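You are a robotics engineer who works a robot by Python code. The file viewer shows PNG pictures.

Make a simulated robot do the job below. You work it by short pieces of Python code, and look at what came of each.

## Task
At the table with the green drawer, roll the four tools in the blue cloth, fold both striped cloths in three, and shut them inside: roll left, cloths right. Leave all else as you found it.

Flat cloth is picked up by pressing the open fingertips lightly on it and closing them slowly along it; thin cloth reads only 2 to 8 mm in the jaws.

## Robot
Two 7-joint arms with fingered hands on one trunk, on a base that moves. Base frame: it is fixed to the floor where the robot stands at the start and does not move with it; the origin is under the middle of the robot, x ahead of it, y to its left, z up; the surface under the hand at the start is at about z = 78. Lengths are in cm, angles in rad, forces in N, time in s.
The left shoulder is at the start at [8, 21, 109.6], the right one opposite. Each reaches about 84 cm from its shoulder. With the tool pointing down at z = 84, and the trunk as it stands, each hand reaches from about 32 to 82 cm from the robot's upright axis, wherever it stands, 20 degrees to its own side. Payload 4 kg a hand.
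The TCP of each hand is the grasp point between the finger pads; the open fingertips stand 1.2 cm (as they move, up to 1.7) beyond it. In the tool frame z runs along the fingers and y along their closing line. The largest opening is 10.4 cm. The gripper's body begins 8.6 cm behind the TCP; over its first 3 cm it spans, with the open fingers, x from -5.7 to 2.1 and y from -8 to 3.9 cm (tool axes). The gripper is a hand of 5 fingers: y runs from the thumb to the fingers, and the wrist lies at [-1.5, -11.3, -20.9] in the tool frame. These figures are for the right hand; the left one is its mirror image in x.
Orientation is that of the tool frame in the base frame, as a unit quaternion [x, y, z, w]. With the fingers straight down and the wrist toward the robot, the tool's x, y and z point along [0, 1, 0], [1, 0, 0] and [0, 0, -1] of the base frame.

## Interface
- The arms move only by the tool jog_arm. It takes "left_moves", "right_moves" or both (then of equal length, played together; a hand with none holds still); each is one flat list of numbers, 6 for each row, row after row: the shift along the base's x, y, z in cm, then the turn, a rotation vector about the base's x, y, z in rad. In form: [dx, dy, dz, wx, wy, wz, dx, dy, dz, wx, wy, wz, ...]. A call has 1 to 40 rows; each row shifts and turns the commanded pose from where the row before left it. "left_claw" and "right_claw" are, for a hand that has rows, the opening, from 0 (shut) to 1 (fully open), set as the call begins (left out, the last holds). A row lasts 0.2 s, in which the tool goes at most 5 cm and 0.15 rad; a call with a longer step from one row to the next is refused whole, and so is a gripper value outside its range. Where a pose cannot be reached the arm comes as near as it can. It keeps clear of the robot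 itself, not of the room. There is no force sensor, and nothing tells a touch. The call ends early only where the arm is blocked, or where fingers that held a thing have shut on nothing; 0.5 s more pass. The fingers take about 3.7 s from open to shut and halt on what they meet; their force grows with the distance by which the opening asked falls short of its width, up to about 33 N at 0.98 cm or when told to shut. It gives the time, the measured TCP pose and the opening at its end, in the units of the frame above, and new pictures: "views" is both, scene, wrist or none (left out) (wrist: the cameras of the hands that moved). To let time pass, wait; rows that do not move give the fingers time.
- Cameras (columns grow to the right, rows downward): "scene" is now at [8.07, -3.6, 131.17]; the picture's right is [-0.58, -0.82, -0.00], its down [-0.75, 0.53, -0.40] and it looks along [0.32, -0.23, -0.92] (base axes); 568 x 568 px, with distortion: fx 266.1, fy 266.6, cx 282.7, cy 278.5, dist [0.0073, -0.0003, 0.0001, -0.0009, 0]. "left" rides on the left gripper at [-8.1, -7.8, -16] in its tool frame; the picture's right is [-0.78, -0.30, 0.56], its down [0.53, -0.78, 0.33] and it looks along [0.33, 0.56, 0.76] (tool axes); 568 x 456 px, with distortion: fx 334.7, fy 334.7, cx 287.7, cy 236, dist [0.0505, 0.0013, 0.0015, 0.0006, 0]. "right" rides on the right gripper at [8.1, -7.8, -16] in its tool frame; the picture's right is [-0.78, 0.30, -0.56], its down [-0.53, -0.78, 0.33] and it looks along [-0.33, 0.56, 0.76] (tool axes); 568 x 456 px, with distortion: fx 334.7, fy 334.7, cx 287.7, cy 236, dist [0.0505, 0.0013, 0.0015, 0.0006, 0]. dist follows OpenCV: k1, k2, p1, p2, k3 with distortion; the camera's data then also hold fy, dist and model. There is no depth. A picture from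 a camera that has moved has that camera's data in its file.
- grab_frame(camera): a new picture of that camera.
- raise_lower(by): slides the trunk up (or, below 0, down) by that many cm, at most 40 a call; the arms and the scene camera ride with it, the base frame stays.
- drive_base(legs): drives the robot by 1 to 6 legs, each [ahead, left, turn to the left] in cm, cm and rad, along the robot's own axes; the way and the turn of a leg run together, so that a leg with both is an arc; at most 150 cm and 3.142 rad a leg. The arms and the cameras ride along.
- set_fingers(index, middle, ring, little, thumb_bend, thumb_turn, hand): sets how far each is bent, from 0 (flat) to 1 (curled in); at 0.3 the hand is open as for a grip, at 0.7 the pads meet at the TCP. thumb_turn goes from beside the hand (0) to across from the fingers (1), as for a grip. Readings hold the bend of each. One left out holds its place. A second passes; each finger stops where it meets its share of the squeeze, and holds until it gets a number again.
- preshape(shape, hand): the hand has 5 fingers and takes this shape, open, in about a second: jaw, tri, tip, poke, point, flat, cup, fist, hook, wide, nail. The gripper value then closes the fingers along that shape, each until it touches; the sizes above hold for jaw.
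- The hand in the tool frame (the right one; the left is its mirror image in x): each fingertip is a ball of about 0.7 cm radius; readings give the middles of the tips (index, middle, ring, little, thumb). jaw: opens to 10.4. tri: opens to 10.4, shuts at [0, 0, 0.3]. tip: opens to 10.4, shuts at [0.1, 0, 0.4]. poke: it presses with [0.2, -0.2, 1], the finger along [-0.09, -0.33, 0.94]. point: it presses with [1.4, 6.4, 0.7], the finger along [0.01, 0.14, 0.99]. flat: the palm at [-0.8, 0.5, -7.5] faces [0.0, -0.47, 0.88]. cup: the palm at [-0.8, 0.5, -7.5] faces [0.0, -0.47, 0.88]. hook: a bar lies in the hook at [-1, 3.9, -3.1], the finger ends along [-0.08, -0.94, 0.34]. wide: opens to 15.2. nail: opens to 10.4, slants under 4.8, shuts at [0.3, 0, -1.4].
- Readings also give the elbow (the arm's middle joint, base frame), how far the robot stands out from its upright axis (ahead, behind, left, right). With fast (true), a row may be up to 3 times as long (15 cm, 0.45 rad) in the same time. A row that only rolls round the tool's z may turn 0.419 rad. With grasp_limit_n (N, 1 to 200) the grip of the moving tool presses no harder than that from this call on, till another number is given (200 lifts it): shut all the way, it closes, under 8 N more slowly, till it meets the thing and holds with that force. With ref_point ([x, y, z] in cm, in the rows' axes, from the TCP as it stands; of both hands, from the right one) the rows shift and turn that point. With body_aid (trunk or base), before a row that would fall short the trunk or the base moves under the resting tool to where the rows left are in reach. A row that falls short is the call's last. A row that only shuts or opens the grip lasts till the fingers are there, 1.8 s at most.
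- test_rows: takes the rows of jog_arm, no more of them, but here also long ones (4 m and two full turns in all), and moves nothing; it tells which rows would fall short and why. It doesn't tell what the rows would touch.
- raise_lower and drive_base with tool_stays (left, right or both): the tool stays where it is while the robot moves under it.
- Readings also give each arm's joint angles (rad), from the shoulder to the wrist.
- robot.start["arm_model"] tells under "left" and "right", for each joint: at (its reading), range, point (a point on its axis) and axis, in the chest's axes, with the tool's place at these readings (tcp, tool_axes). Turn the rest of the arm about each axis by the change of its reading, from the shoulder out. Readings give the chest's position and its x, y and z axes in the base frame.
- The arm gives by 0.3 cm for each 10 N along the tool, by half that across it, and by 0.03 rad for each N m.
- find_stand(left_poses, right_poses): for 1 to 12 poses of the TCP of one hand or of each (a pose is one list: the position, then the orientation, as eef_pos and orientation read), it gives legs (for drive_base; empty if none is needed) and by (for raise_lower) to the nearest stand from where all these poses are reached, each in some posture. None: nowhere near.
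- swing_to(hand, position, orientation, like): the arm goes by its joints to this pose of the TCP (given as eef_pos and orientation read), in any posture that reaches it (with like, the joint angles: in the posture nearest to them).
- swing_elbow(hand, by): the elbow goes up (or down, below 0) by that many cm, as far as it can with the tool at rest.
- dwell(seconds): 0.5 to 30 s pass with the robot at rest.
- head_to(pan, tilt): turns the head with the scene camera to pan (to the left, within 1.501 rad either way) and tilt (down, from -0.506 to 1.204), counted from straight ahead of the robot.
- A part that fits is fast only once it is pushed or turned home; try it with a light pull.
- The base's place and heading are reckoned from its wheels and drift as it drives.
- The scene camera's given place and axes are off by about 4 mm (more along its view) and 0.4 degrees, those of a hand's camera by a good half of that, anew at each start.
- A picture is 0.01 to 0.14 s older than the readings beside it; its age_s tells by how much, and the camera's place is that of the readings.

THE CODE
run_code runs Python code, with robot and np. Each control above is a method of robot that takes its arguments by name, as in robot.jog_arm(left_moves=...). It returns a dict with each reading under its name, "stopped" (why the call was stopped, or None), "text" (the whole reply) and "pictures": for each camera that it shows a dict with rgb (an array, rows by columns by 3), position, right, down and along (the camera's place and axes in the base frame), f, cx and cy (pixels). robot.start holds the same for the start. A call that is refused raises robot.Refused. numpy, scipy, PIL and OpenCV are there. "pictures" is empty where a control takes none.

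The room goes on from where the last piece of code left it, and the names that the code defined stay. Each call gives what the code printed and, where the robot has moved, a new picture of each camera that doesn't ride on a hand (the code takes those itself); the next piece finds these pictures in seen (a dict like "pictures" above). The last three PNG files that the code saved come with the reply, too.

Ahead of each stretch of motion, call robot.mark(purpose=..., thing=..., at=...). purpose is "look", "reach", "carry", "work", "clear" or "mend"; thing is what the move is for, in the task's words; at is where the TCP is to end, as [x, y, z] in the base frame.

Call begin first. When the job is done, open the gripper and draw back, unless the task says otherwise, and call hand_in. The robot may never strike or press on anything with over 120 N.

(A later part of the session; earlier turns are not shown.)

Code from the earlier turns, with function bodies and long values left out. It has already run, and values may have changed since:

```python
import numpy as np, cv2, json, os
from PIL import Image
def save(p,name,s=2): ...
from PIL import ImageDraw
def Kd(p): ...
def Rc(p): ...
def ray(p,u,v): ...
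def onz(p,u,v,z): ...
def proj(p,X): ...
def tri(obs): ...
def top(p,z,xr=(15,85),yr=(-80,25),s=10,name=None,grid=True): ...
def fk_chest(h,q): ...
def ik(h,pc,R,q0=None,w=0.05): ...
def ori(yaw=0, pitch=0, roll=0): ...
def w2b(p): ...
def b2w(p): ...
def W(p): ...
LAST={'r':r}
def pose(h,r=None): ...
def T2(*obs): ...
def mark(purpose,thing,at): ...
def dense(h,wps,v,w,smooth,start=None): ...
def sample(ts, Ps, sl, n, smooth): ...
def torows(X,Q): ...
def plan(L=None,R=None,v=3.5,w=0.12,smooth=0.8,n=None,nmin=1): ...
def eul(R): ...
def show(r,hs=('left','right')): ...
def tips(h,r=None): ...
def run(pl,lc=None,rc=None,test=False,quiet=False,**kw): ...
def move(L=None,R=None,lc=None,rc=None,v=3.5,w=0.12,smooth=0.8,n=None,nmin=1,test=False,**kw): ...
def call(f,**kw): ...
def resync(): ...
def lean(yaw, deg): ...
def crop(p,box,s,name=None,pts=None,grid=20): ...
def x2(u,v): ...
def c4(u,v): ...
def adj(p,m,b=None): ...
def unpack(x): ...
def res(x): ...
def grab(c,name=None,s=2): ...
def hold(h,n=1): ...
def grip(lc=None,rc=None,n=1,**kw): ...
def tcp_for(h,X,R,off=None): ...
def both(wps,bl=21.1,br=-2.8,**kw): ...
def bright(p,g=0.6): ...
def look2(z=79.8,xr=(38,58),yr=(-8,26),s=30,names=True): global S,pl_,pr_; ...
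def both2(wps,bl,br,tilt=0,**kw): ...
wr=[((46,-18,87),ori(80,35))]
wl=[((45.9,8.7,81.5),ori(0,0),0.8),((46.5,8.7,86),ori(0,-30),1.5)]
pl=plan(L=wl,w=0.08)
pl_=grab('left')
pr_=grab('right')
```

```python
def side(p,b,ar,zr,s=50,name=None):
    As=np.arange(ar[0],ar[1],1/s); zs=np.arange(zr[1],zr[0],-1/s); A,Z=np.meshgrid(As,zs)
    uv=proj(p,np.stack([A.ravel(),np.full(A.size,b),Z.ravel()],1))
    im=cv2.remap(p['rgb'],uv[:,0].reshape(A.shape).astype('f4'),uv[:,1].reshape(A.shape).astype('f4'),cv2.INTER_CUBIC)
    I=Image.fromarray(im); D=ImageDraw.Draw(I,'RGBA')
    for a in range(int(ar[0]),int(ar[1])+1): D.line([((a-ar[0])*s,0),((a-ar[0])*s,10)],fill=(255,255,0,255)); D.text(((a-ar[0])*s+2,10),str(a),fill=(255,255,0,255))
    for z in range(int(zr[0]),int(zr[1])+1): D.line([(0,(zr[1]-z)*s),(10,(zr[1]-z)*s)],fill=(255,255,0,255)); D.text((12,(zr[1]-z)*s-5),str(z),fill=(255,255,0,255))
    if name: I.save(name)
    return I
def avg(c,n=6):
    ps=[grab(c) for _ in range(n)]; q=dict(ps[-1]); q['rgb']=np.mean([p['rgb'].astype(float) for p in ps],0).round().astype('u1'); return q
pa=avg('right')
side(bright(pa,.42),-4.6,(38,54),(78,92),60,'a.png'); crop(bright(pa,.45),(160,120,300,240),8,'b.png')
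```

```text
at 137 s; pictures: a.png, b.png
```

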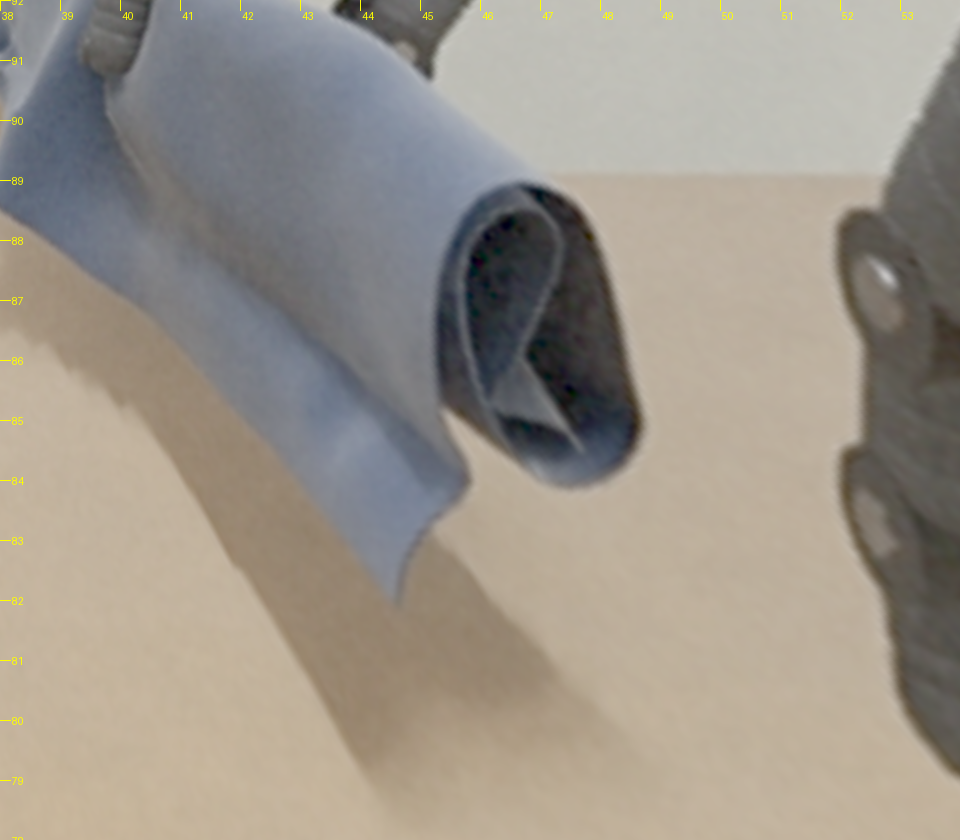

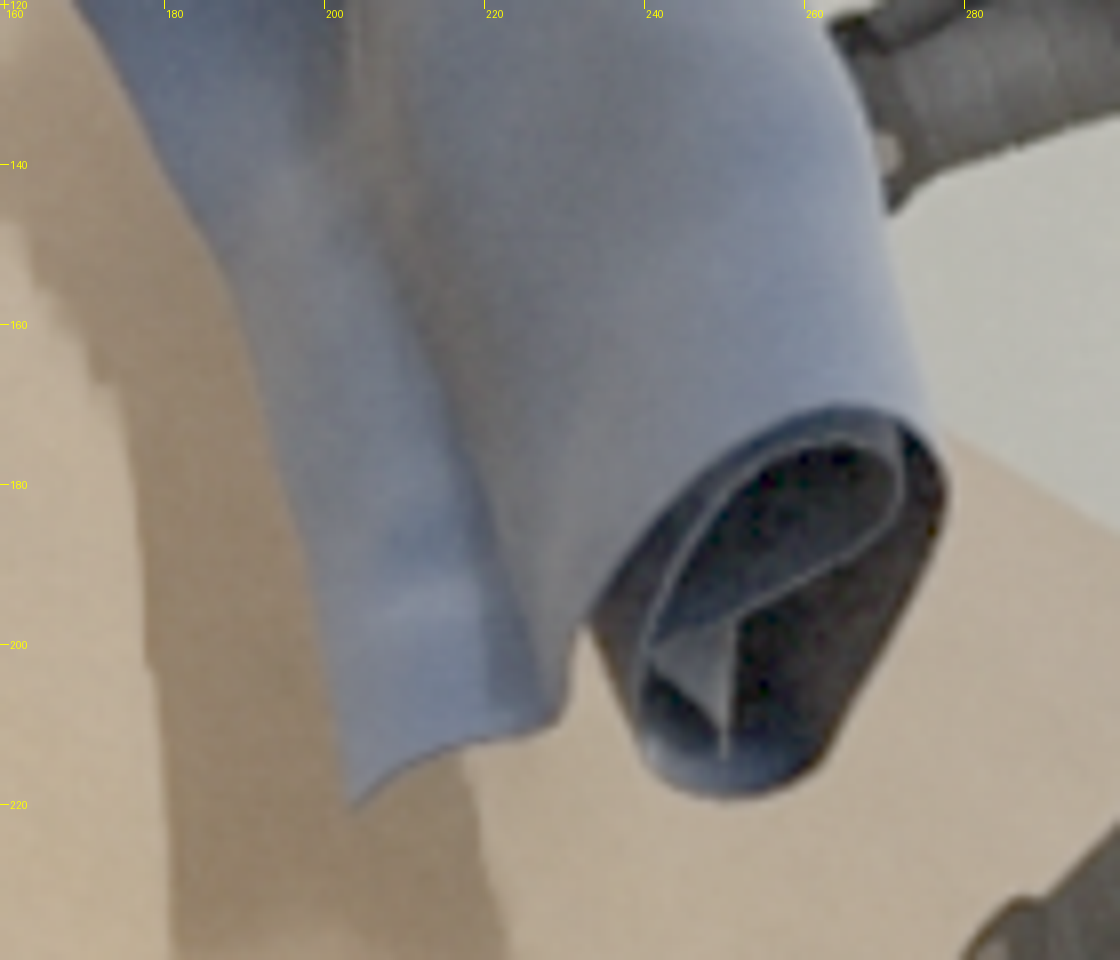

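```python
mark('carry','the roll, to the left side of the table and onto its loose end',(52,19,79.8))
wl=[((49,10.5,87),ori(-40,-2)),((52,13,85.5),ori(-90,25))]
pl=plan(L=wl,w=0.1); run(pl,test=True)
q,e=ik('left',np.array([52-7.2,13-3.8,85.5-121.6]),ori(-90,25),LAST['r']['left_joint angles']); print(q.round(2),e)
q,e=ik('left',np.array([52-7.2,19-3.8,80-121.6]),ori(-90,20),q); print(q.round(2),e)
```

```text
20 rows: every row is in reach
left fingertips at the last pose, as now bent (base frame): [[52.2, -6.6, 85.6], [53.8, -7.1, 85.6], [55.5, -7.6, 86.2], [57.3, -6.6, 86.8], [54.2, -2.7, 83.9]]
[-0.24  0.46  0.63  1.32  0.83 -1.96 -1.63] 0.0004860281882515908
[-0.07  0.46  0.59  1.17  0.69 -1.95 -1.84] 7.85230724055548e-05
at 137 s; pictures: scene
```

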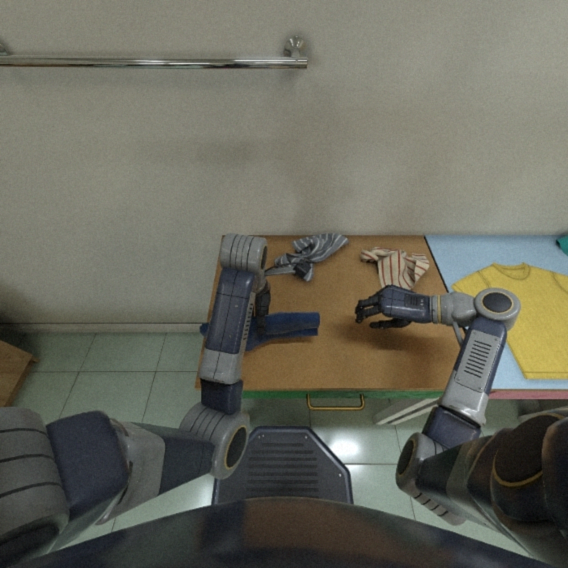

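```python
mark('carry','the roll, to the left side of the table and onto its loose end',(61,19,79.8))
q,e=ik('left',np.array([61-7.2,13-3.8,85.5-121.6]),ori(-90,25),LAST['r']['left_joint angles']); print(q.round(2),e)
wl=[((54,11,87),ori(-35,-4)),((61,12.5,85.5),ori(-90,25))]
pl=plan(L=wl,w=0.1); run(pl,test=True); r=run(pl); print(tips('left'))
pl_=grab('left'); pr_=grab('right'); save(bright(pl_,.7),'left.png'); save(bright(pr_,.6),'right.png')
```

```text
[-0.18  0.8   0.78  0.87  0.5  -1.88 -1.82] 0.0005215242850256
20 rows: every row is in reach
left fingertips at the last pose, as now bent (base frame): [[60.5, -10.1, 85.6], [62.1, -10.6, 85.5], [63.8, -11.1, 86.1], [65.6, -10.1, 86.7], [62.5, -6.1, 83.9]]
left at [60.99 12.43 85.57] cmd-err [-0.01 -0.07  0.07] ypr [-90.   25.2  -0. ] rot-err 0.004 gap 1.82 jaw elbow [34. 21. 99.] q [-0.13  0.75  0.6   0.89  0.66 -1.85 -1.75]
t 141.4 stopped None chest [  7.3   3.8 121.6]
[[60.36 11.1  85.51]
 [62.33 11.12 85.4 ]
 [63.79 11.24 86.16]
 [65.16 12.7  86.7 ]
 [60.93 15.3  83.93]]
at 142 s; pictures: scene, left.png, right.png
```

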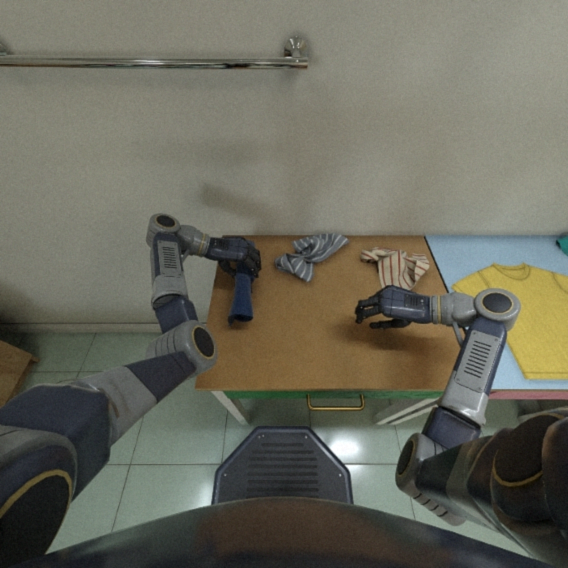

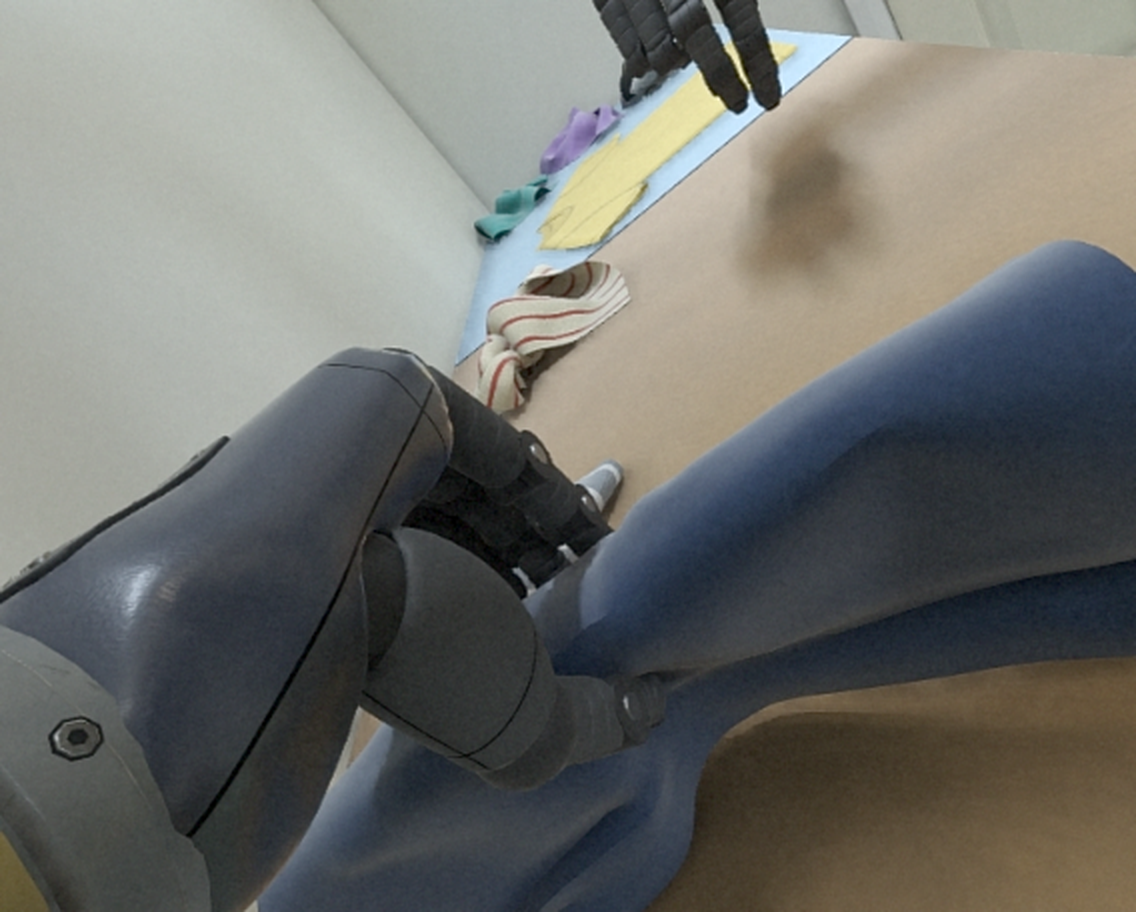

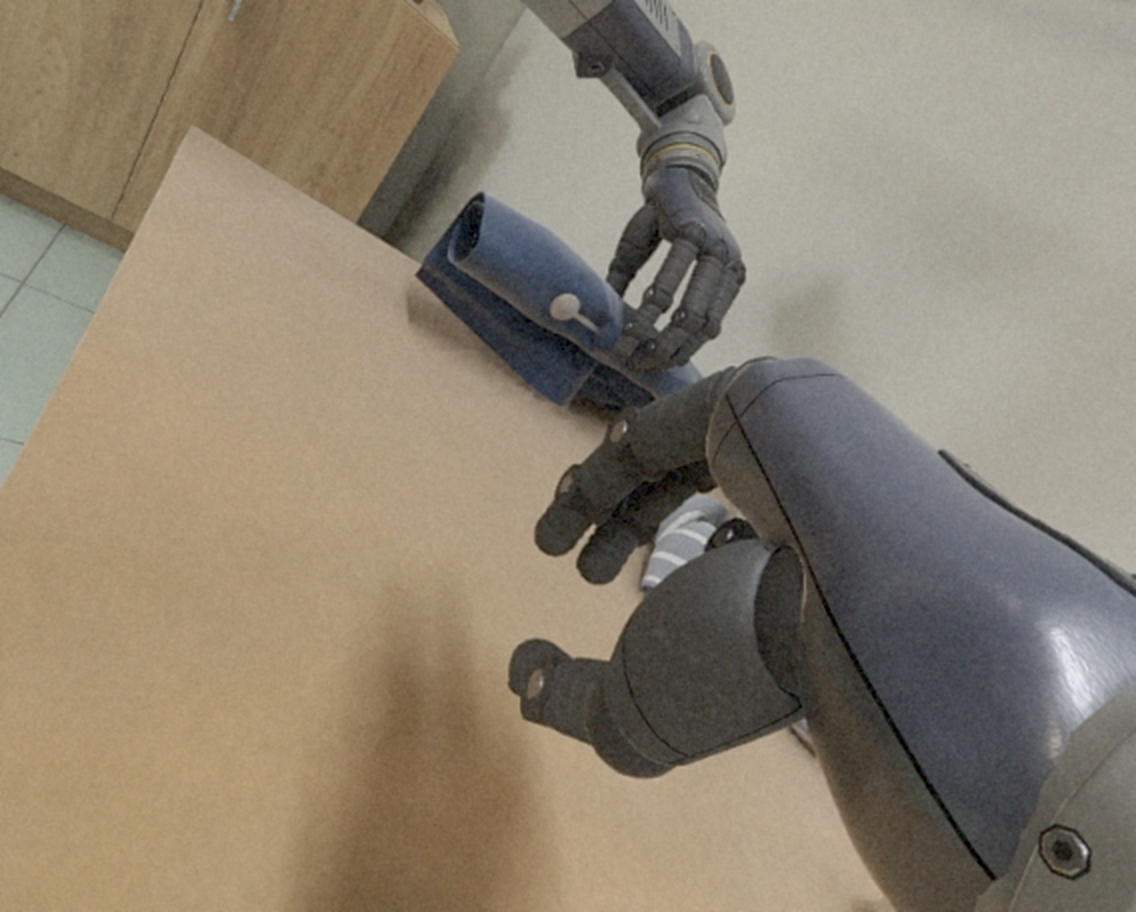

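```python
pa=avg('right',4); crop(bright(pa,.5),(195,85,365,225),7,'b.png'); S=avg('scene',4); crop(bright(S,.55),(205,225,285,335),9,'a.png')
```

```text
at 148 s; pictures: b.png, a.png
```

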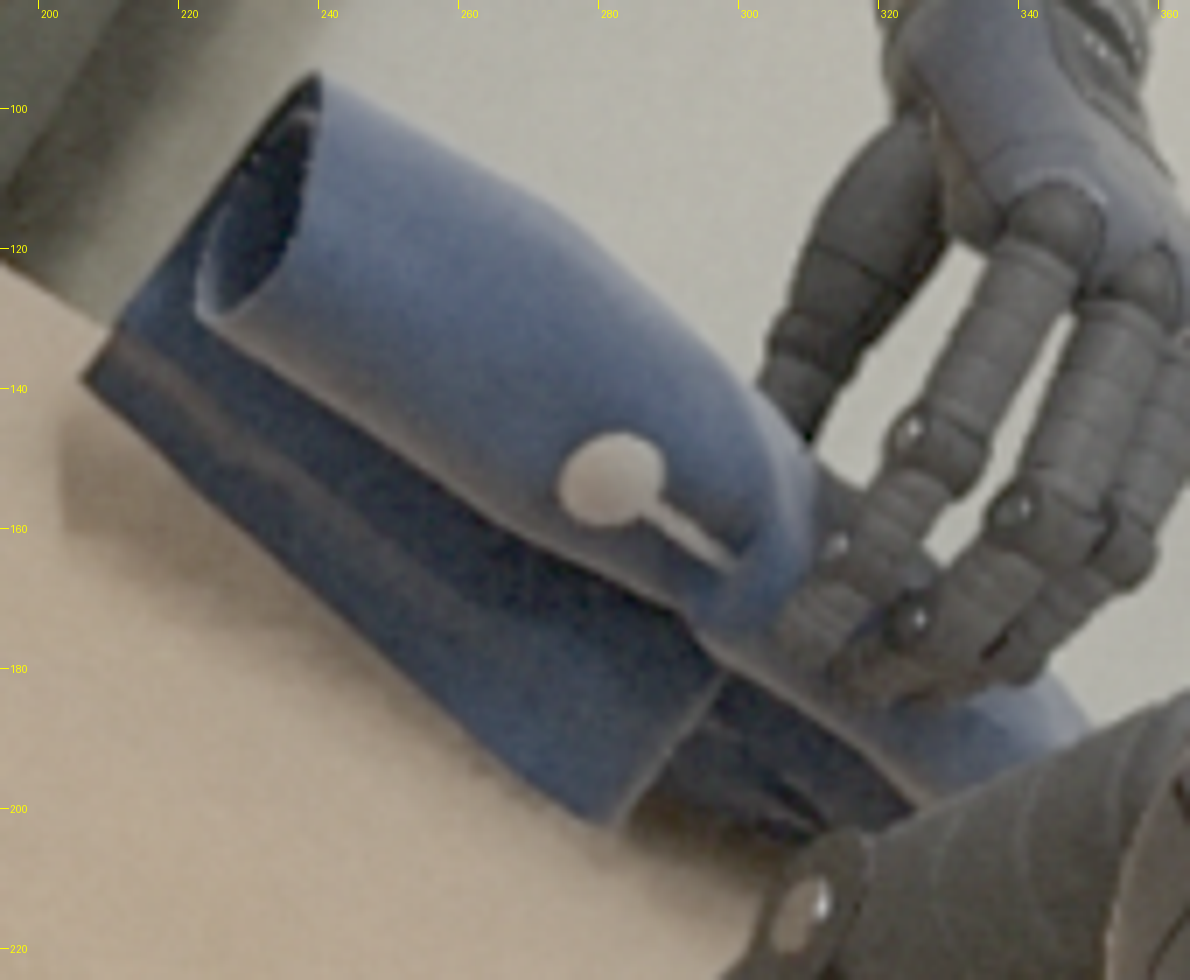

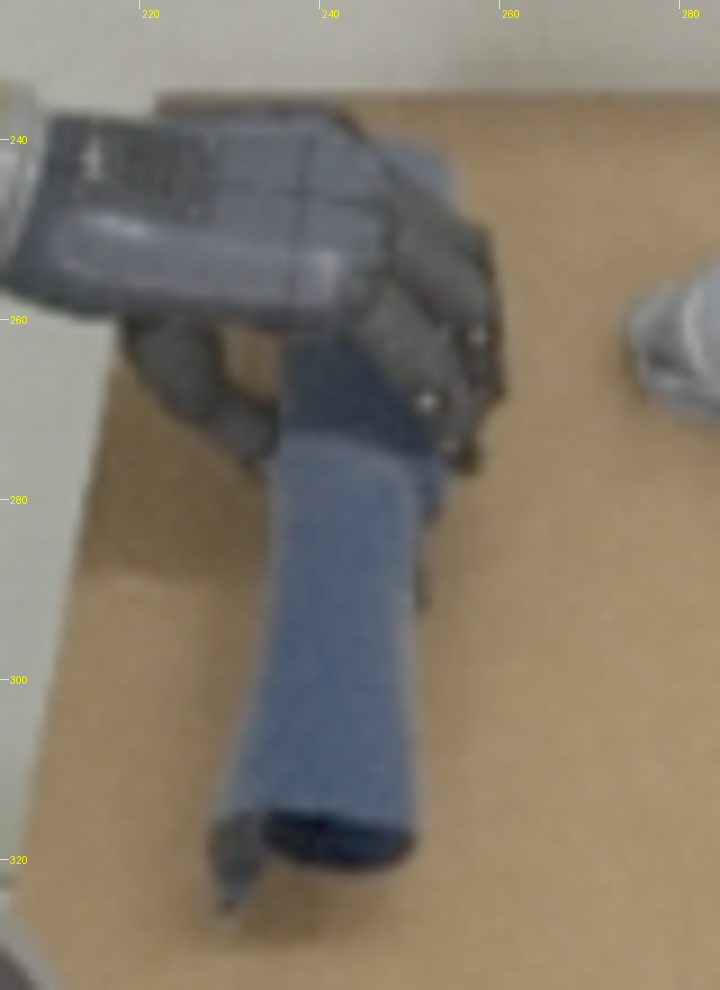

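```python
wl=[((61,13.3,83.6),ori(-90,25)),((61,15.3,82.0),ori(-90,20)),((61,17.5,80.6),ori(-90,10)),((61,18.3,79.9),ori(-90,3))]
r=move(L=wl,v=0.7,smooth=0.5); print(tips('left'))
pl_=grab('left'); pr_=avg('right',2); save(bright(pl_,.7),'left.png'); crop(bright(pr_,.5),(170,85,365,255),6,'b.png')
```

```text
left at [61.04 18.26 79.97] cmd-err [ 0.04 -0.04  0.07] ypr [-90.1   3.   -0. ] rot-err 0.002 gap 0.49 jaw elbow [34. 23. 98.] q [-0.07  0.73  0.43  0.91  0.4  -1.75 -1.76]
t 154.5 stopped None chest [  7.3   3.8 121.6]
[[60.84 17.74 79.63]
 [62.17 18.   79.48]
 [63.82 17.1  80.13]
 [65.36 18.03 81.22]
 [61.04 20.74 79.51]]
at 155 s; pictures: scene, left.png, b.png
```

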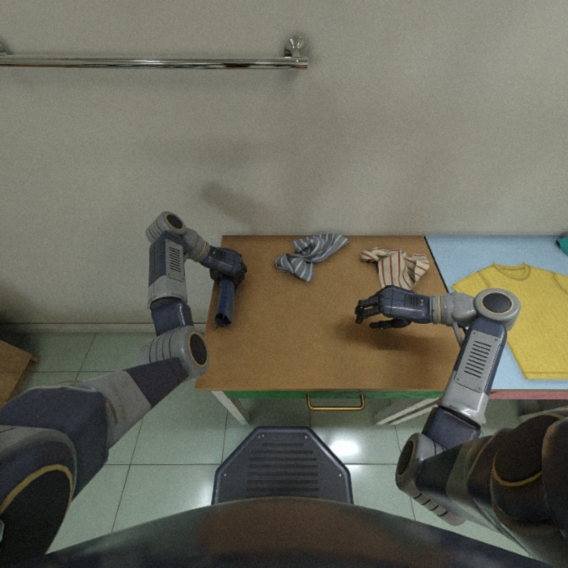

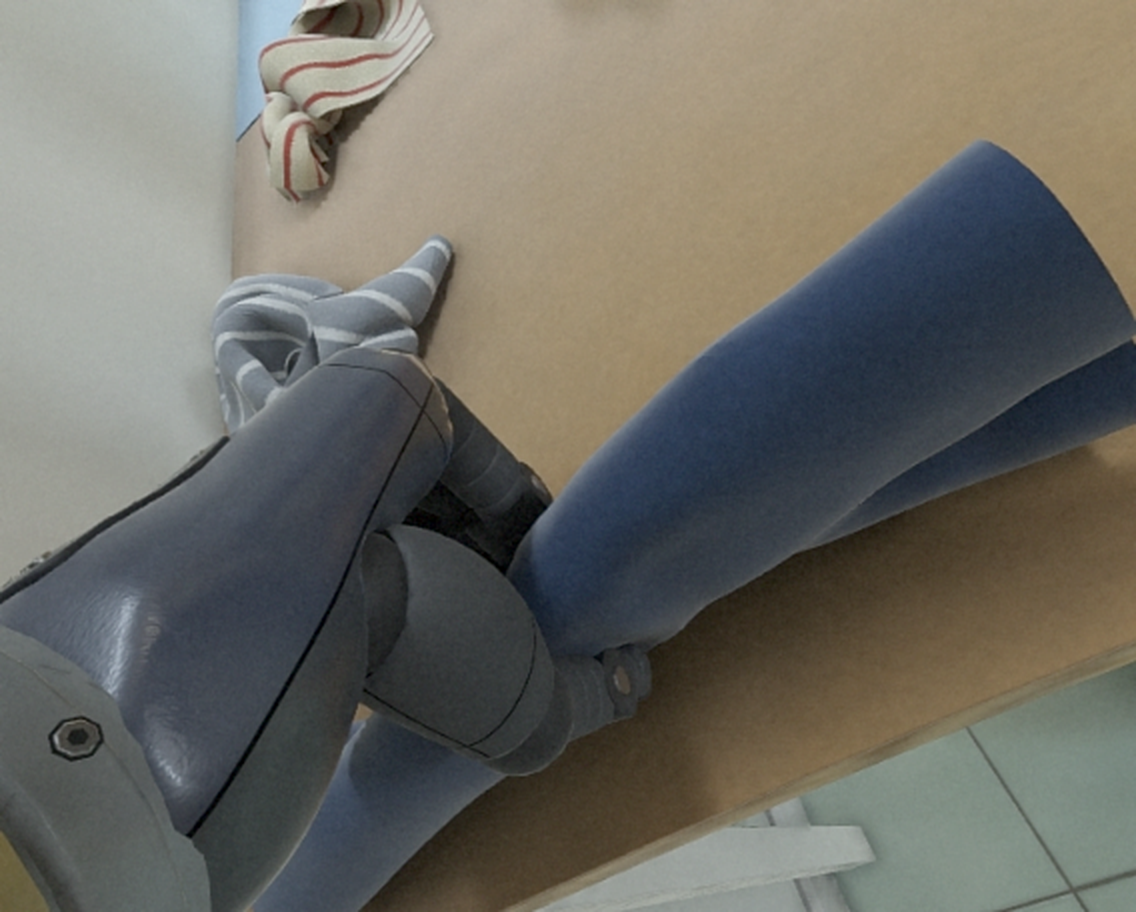

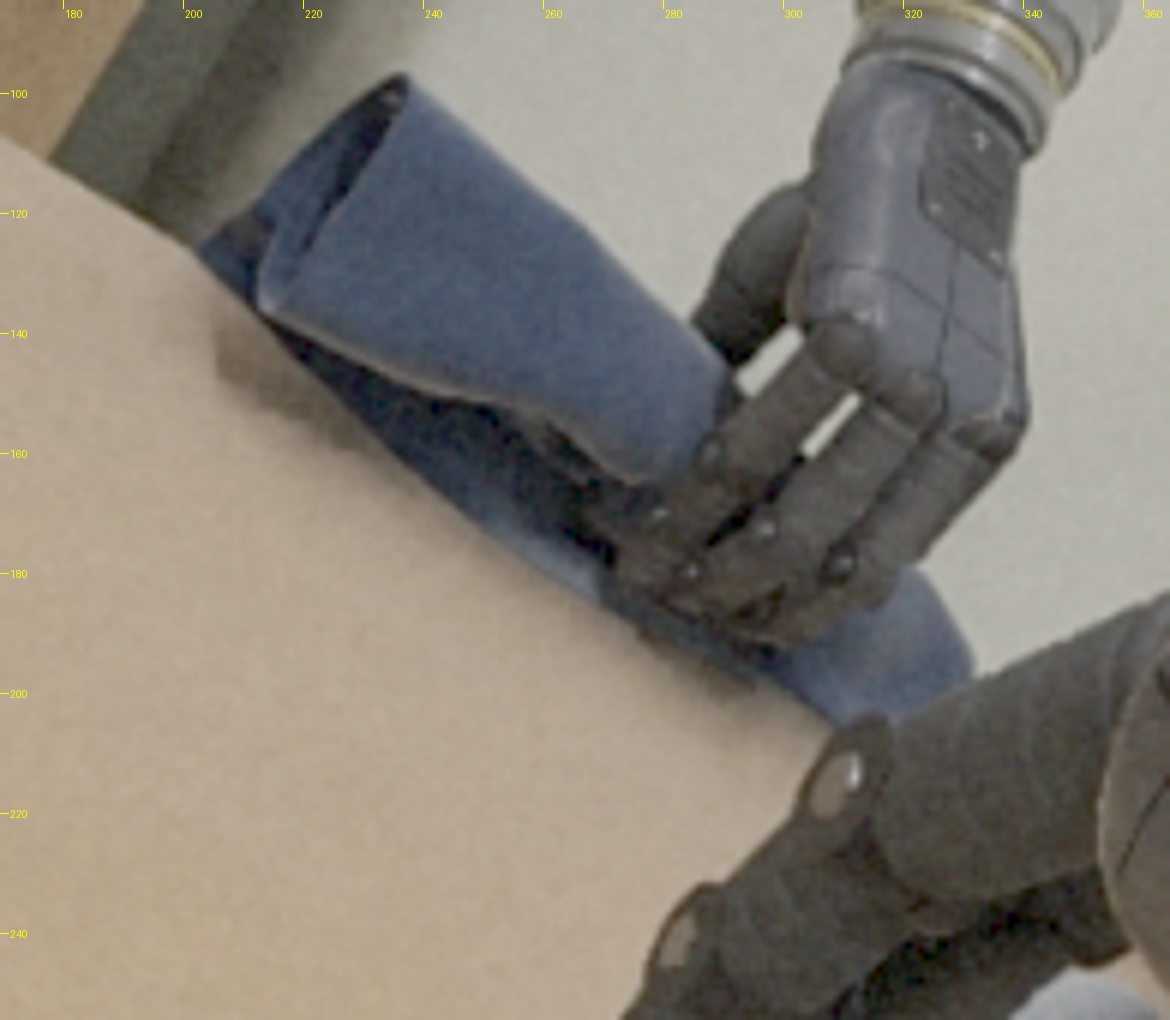

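```python
mark('clear','the roll',(58,17,90))
r=grip(lc=6.0)
r=move(L=[((61,18.5,84),ori(-90,3),1.2),((59,17,89),ori(-75,0))],v=2)
pl_=avg('left',2); pr_=avg('right',3); save(bright(pl_,.65),'left.png'); crop(bright(pr_,.5),(170,85,365,255),6,'b.png'); S=avg('scene',3); crop(bright(S,.55),(195,225,295,345),8,'a.png')
```

```text
left at [61.05 18.26 79.93] cmd-err [ 0.05 -0.04  0.03] ypr [-90.1   3.2  -0.1] rot-err 0.004 gap 6.16 jaw elbow [34. 23. 98.] q [-0.07  0.73  0.43  0.91  0.41 -1.75 -1.76]
t 156.6 stopped None chest [  7.3   3.8 121.6]
left at [58.99 16.92 89.09] cmd-err [-0.01 -0.08  0.09] ypr [-75.   -0.1   0.1] rot-err 0.003 gap 6.16 jaw elbow [32. 20. 97.] q [-0.23  0.66  0.5   1.38  0.36 -1.89 -1.35]
t 158.6 stopped None chest [  7.3   3.8 121.6]
at 159 s; pictures: scene, left.png, b.png, a.png
```

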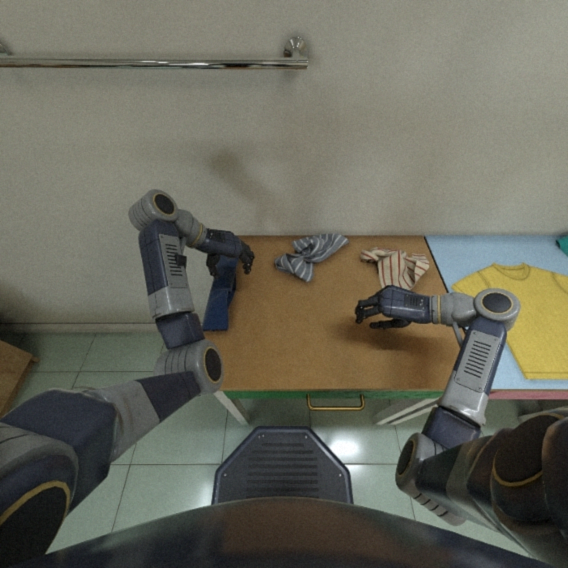

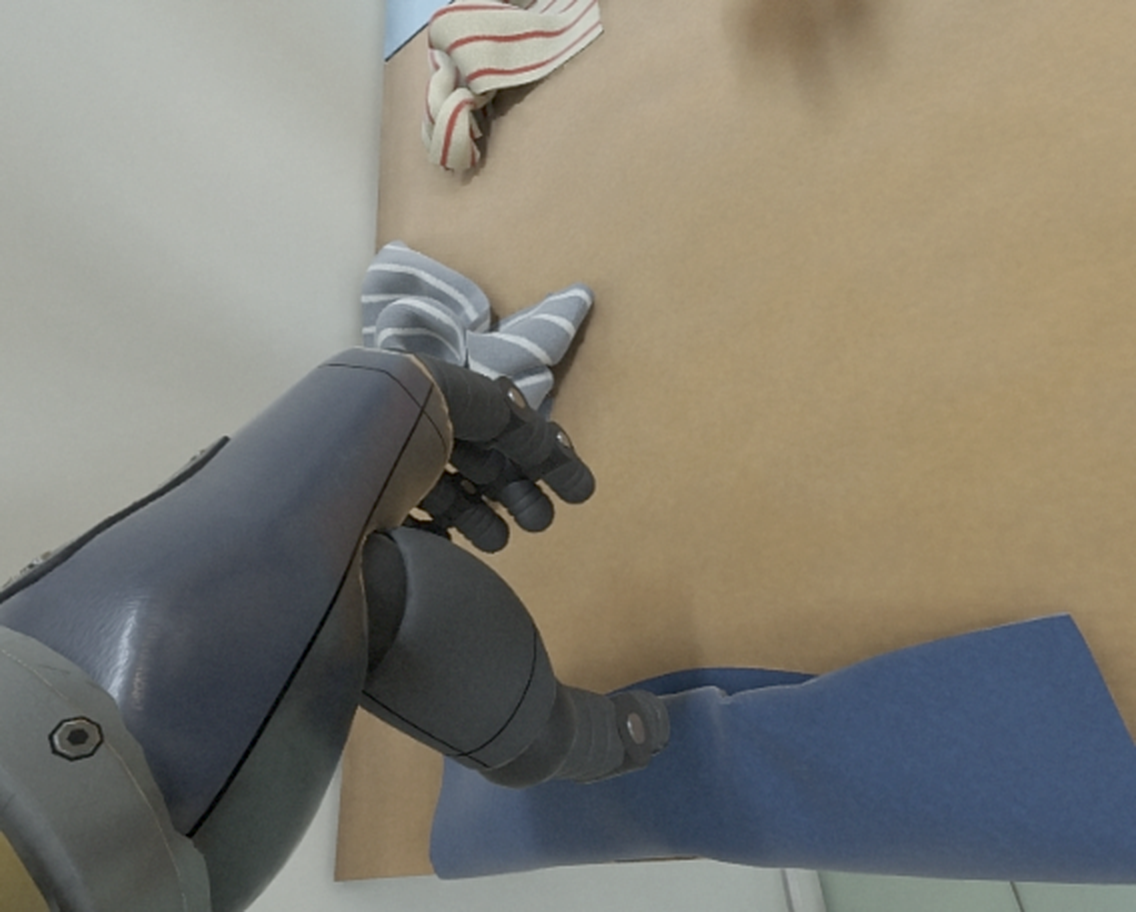

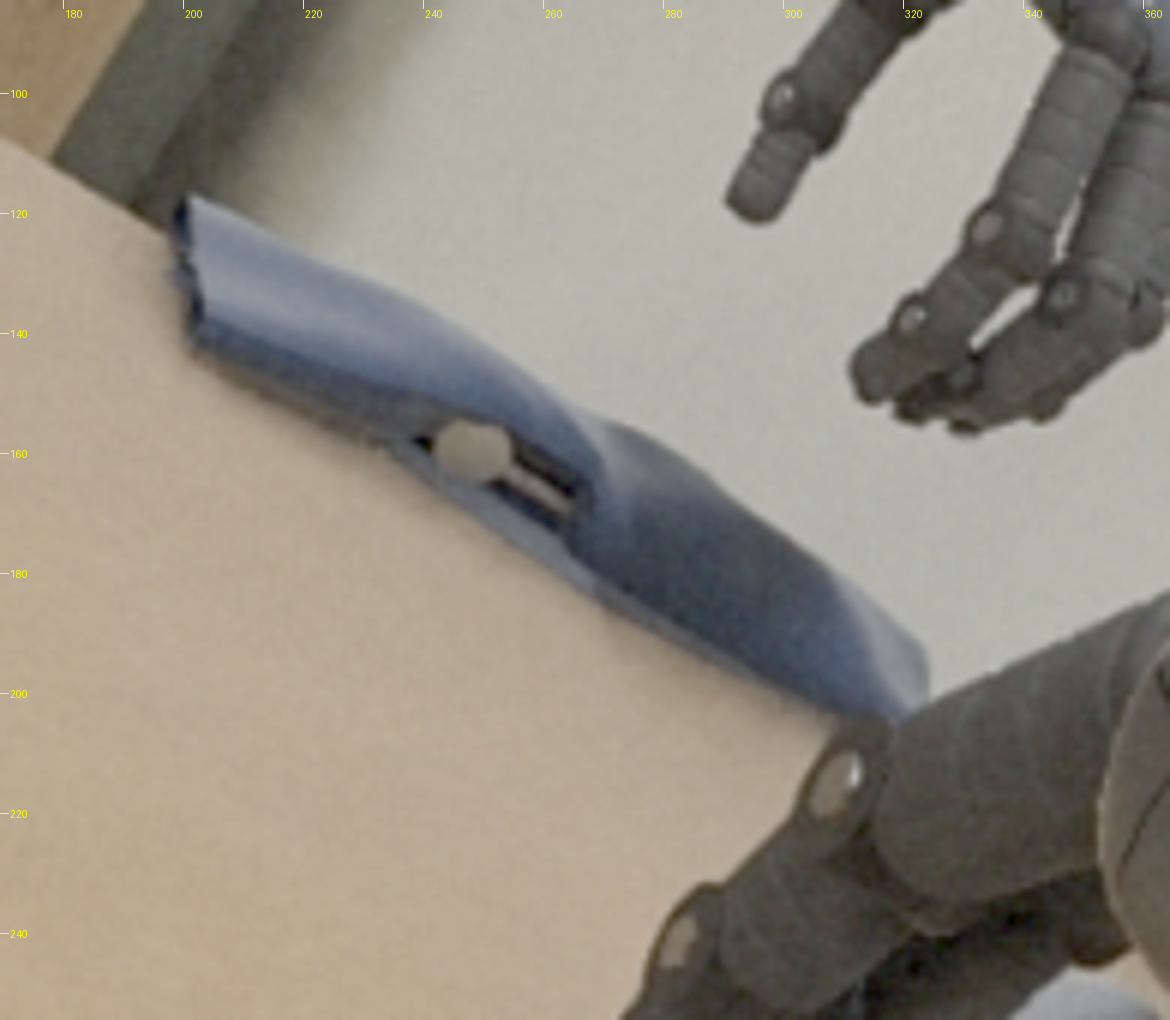

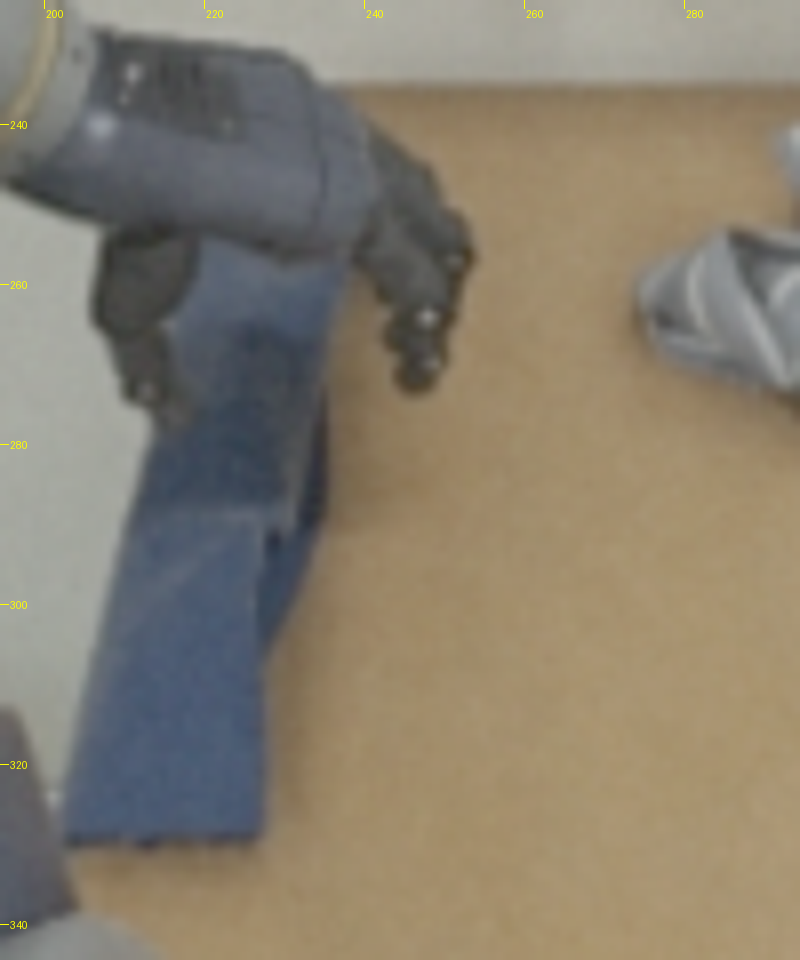

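```python
top(bright(pl_,.6),80,xr=(42,80),yr=(8,30),s=26,name='tl.png'); top(bright(S,.6),80,xr=(42,80),yr=(8,30),s=26,name='t.png')
side(bright(pr_,.5),19.5,(44,80),(76,86),32,'b.png')
```

```text
at 159 s; pictures: tl.png, t.png, b.png
```

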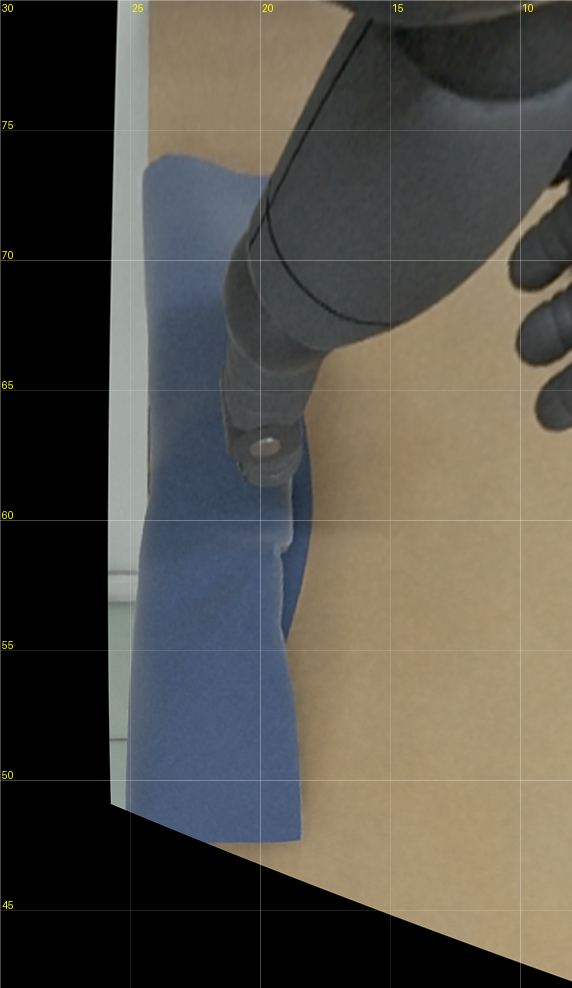

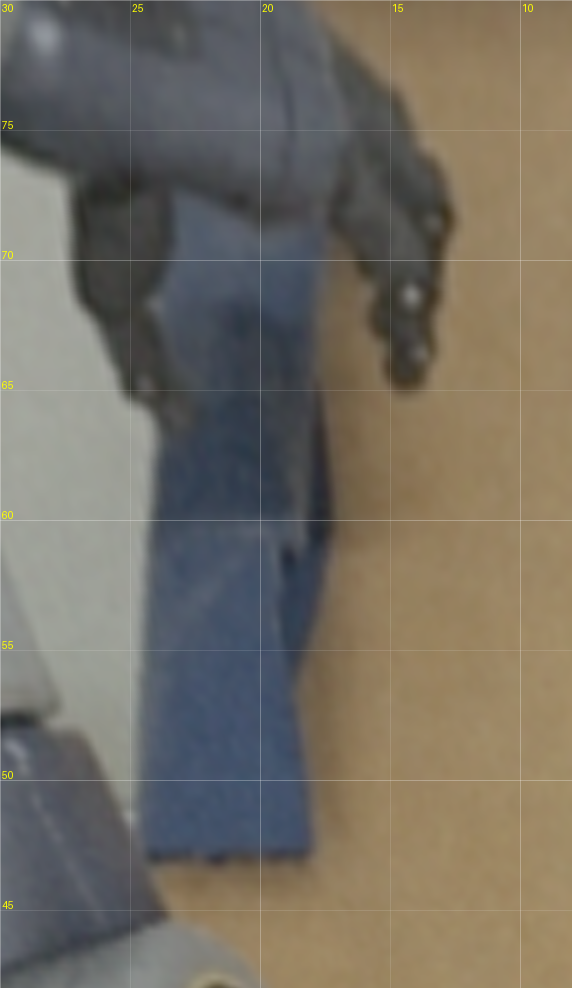

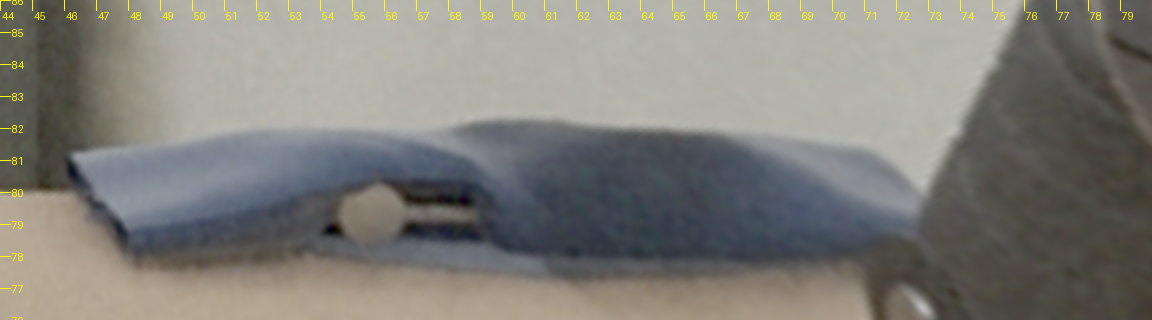

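```python
mark('mend','the roll, to open it and get the wheel back inside',(61.3,21.4,79.6))
r=move(L=[((61.2,21.3,84),ori(-90,0),2),((61.2,21.3,79.6),None,1.0)],lc=7.6,smooth=0.6)
print(tips('left'))
r=grip(lc=2.8,grasp_limit_n=4,n=10); print(tips('left'))
pl_=grab('left'); pr_=avg('right',2); save(bright(pl_,.7),'left.png'); crop(bright(pr_,.5),(170,85,365,255),6,'b.png')
```

```text
left at [61.16 21.23 79.61] cmd-err [-0.04 -0.07  0.01] ypr [-90.   -0.2  -0.2] rot-err 0.004 gap 7.85 jaw elbow [34. 24. 98.] q [-0.02  0.74  0.41  0.9   0.36 -1.76 -1.79]
t 161.0 stopped None chest [  7.3   3.9 121.6]
[[60.58 16.78 79.25]
 [62.28 16.73 79.16]
 [63.96 16.74 79.6 ]
 [65.36 16.68 81.07]
 [61.1  25.79 79.33]]
left at [61.17 21.2  79.65] cmd-err [-0.03 -0.1   0.05] ypr [-90.   -0.2  -0.2] rot-err 0.004 gap 4.19 jaw elbow [34. 23. 98.] q [-0.02  0.74  0.41  0.9   0.36 -1.76 -1.79]
t 163.9 stopped None chest [  7.3   3.8 121.6]
[[60.55 18.82 79.19]
 [62.29 18.86 79.28]
 [63.95 19.14 79.55]
 [65.36 19.23 80.86]
 [61.09 24.87 79.34]]
at 164 s; pictures: scene, left.png, b.png
```

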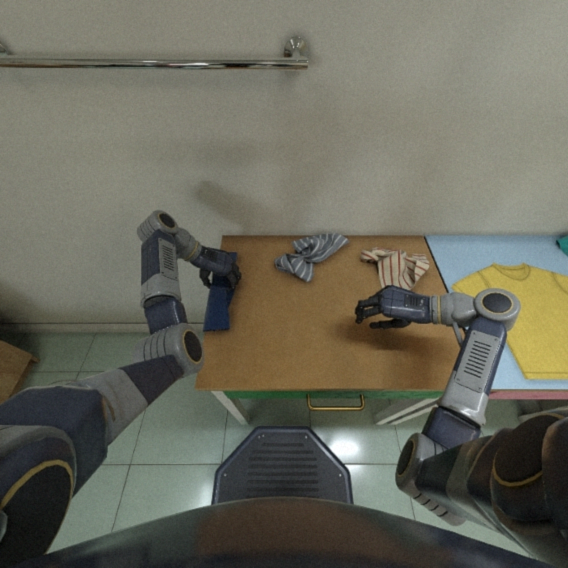

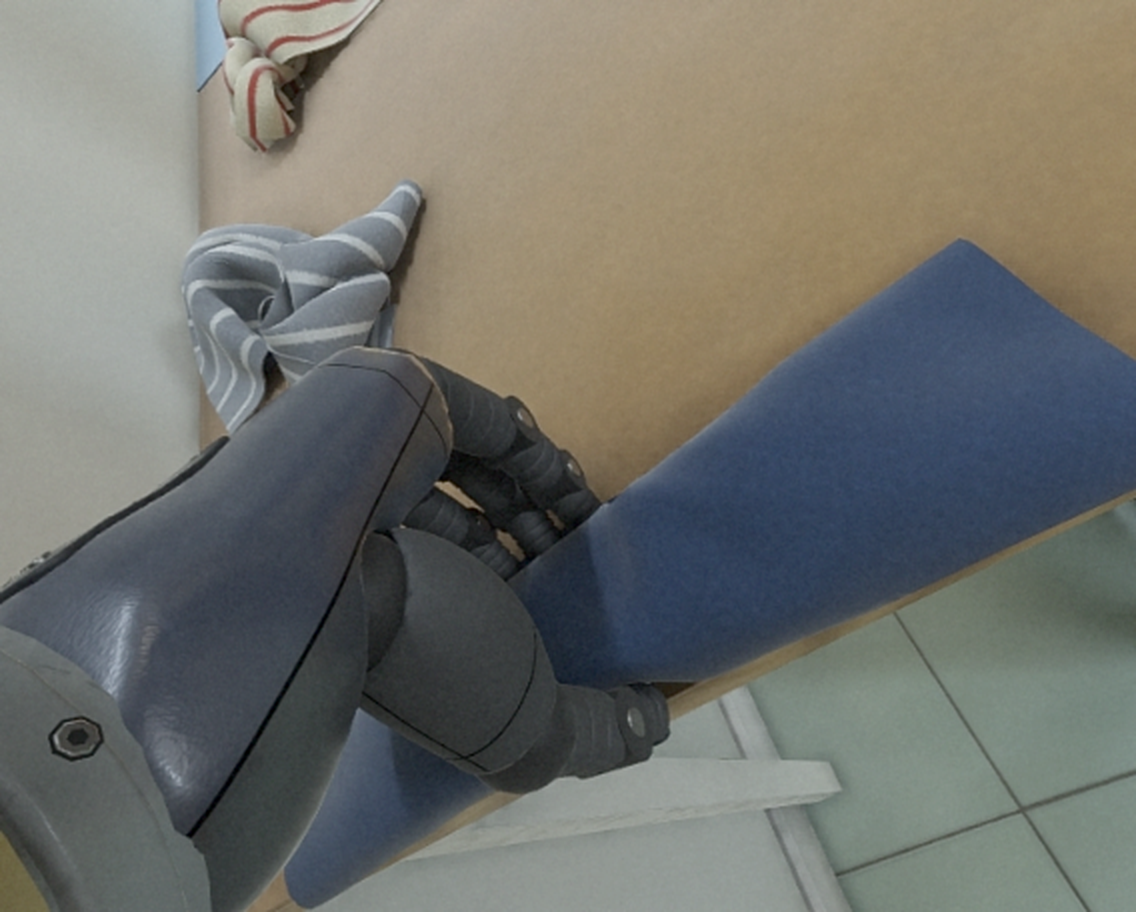

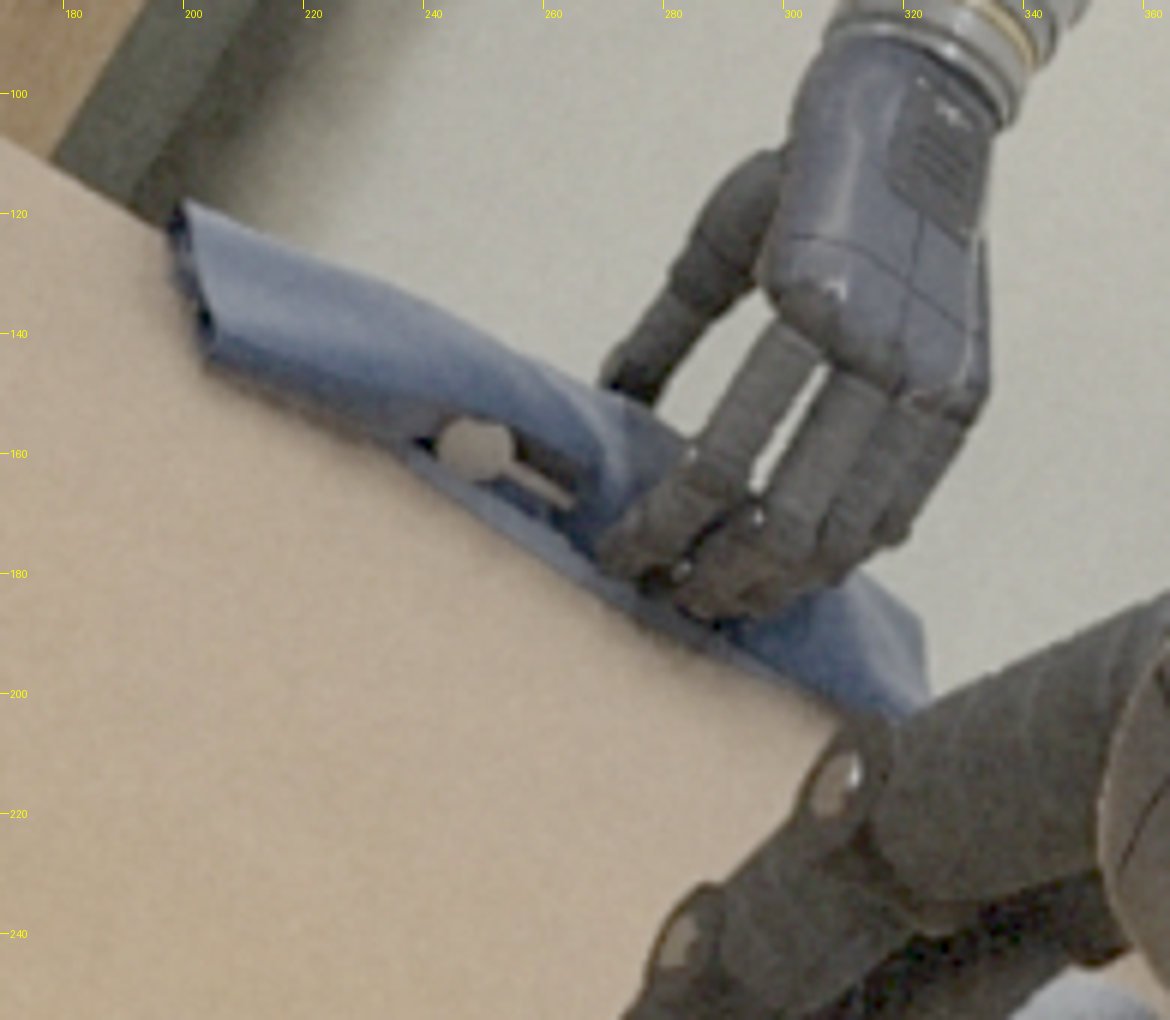

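```python
wl=[((61,20.3,81.2),ori(-90,0),0.8),((58,14,84.5),ori(-65,0),1.8),((43,8,86),ori(0,0),2.2)]
r=move(L=wl,w=0.1); print(tips('left'))
pl_=grab('left'); pr_=avg('right',3); save(bright(pl_,.7),'left.png'); crop(bright(pr_,.5),(130,40,340,260),5,'b.png')
```

```text
left at [42.93  7.93 86.1 ] cmd-err [-0.07 -0.07  0.1 ] ypr [-0.1 -0.  -0.3] rot-err 0.005 gap 4.19 jaw elbow [13. 28. 92.] q [-0.96 -0.05  0.21  2.09 -0.41 -1.54  0.67]
t 168.2 stopped None chest [  7.2   3.8 121.6]
[[45.46  7.29 85.72]
 [45.27  9.05 85.73]
 [44.97 10.76 85.98]
 [44.91 12.12 87.31]
 [39.26  7.86 85.78]]
at 168 s; pictures: scene, left.png, b.png
```

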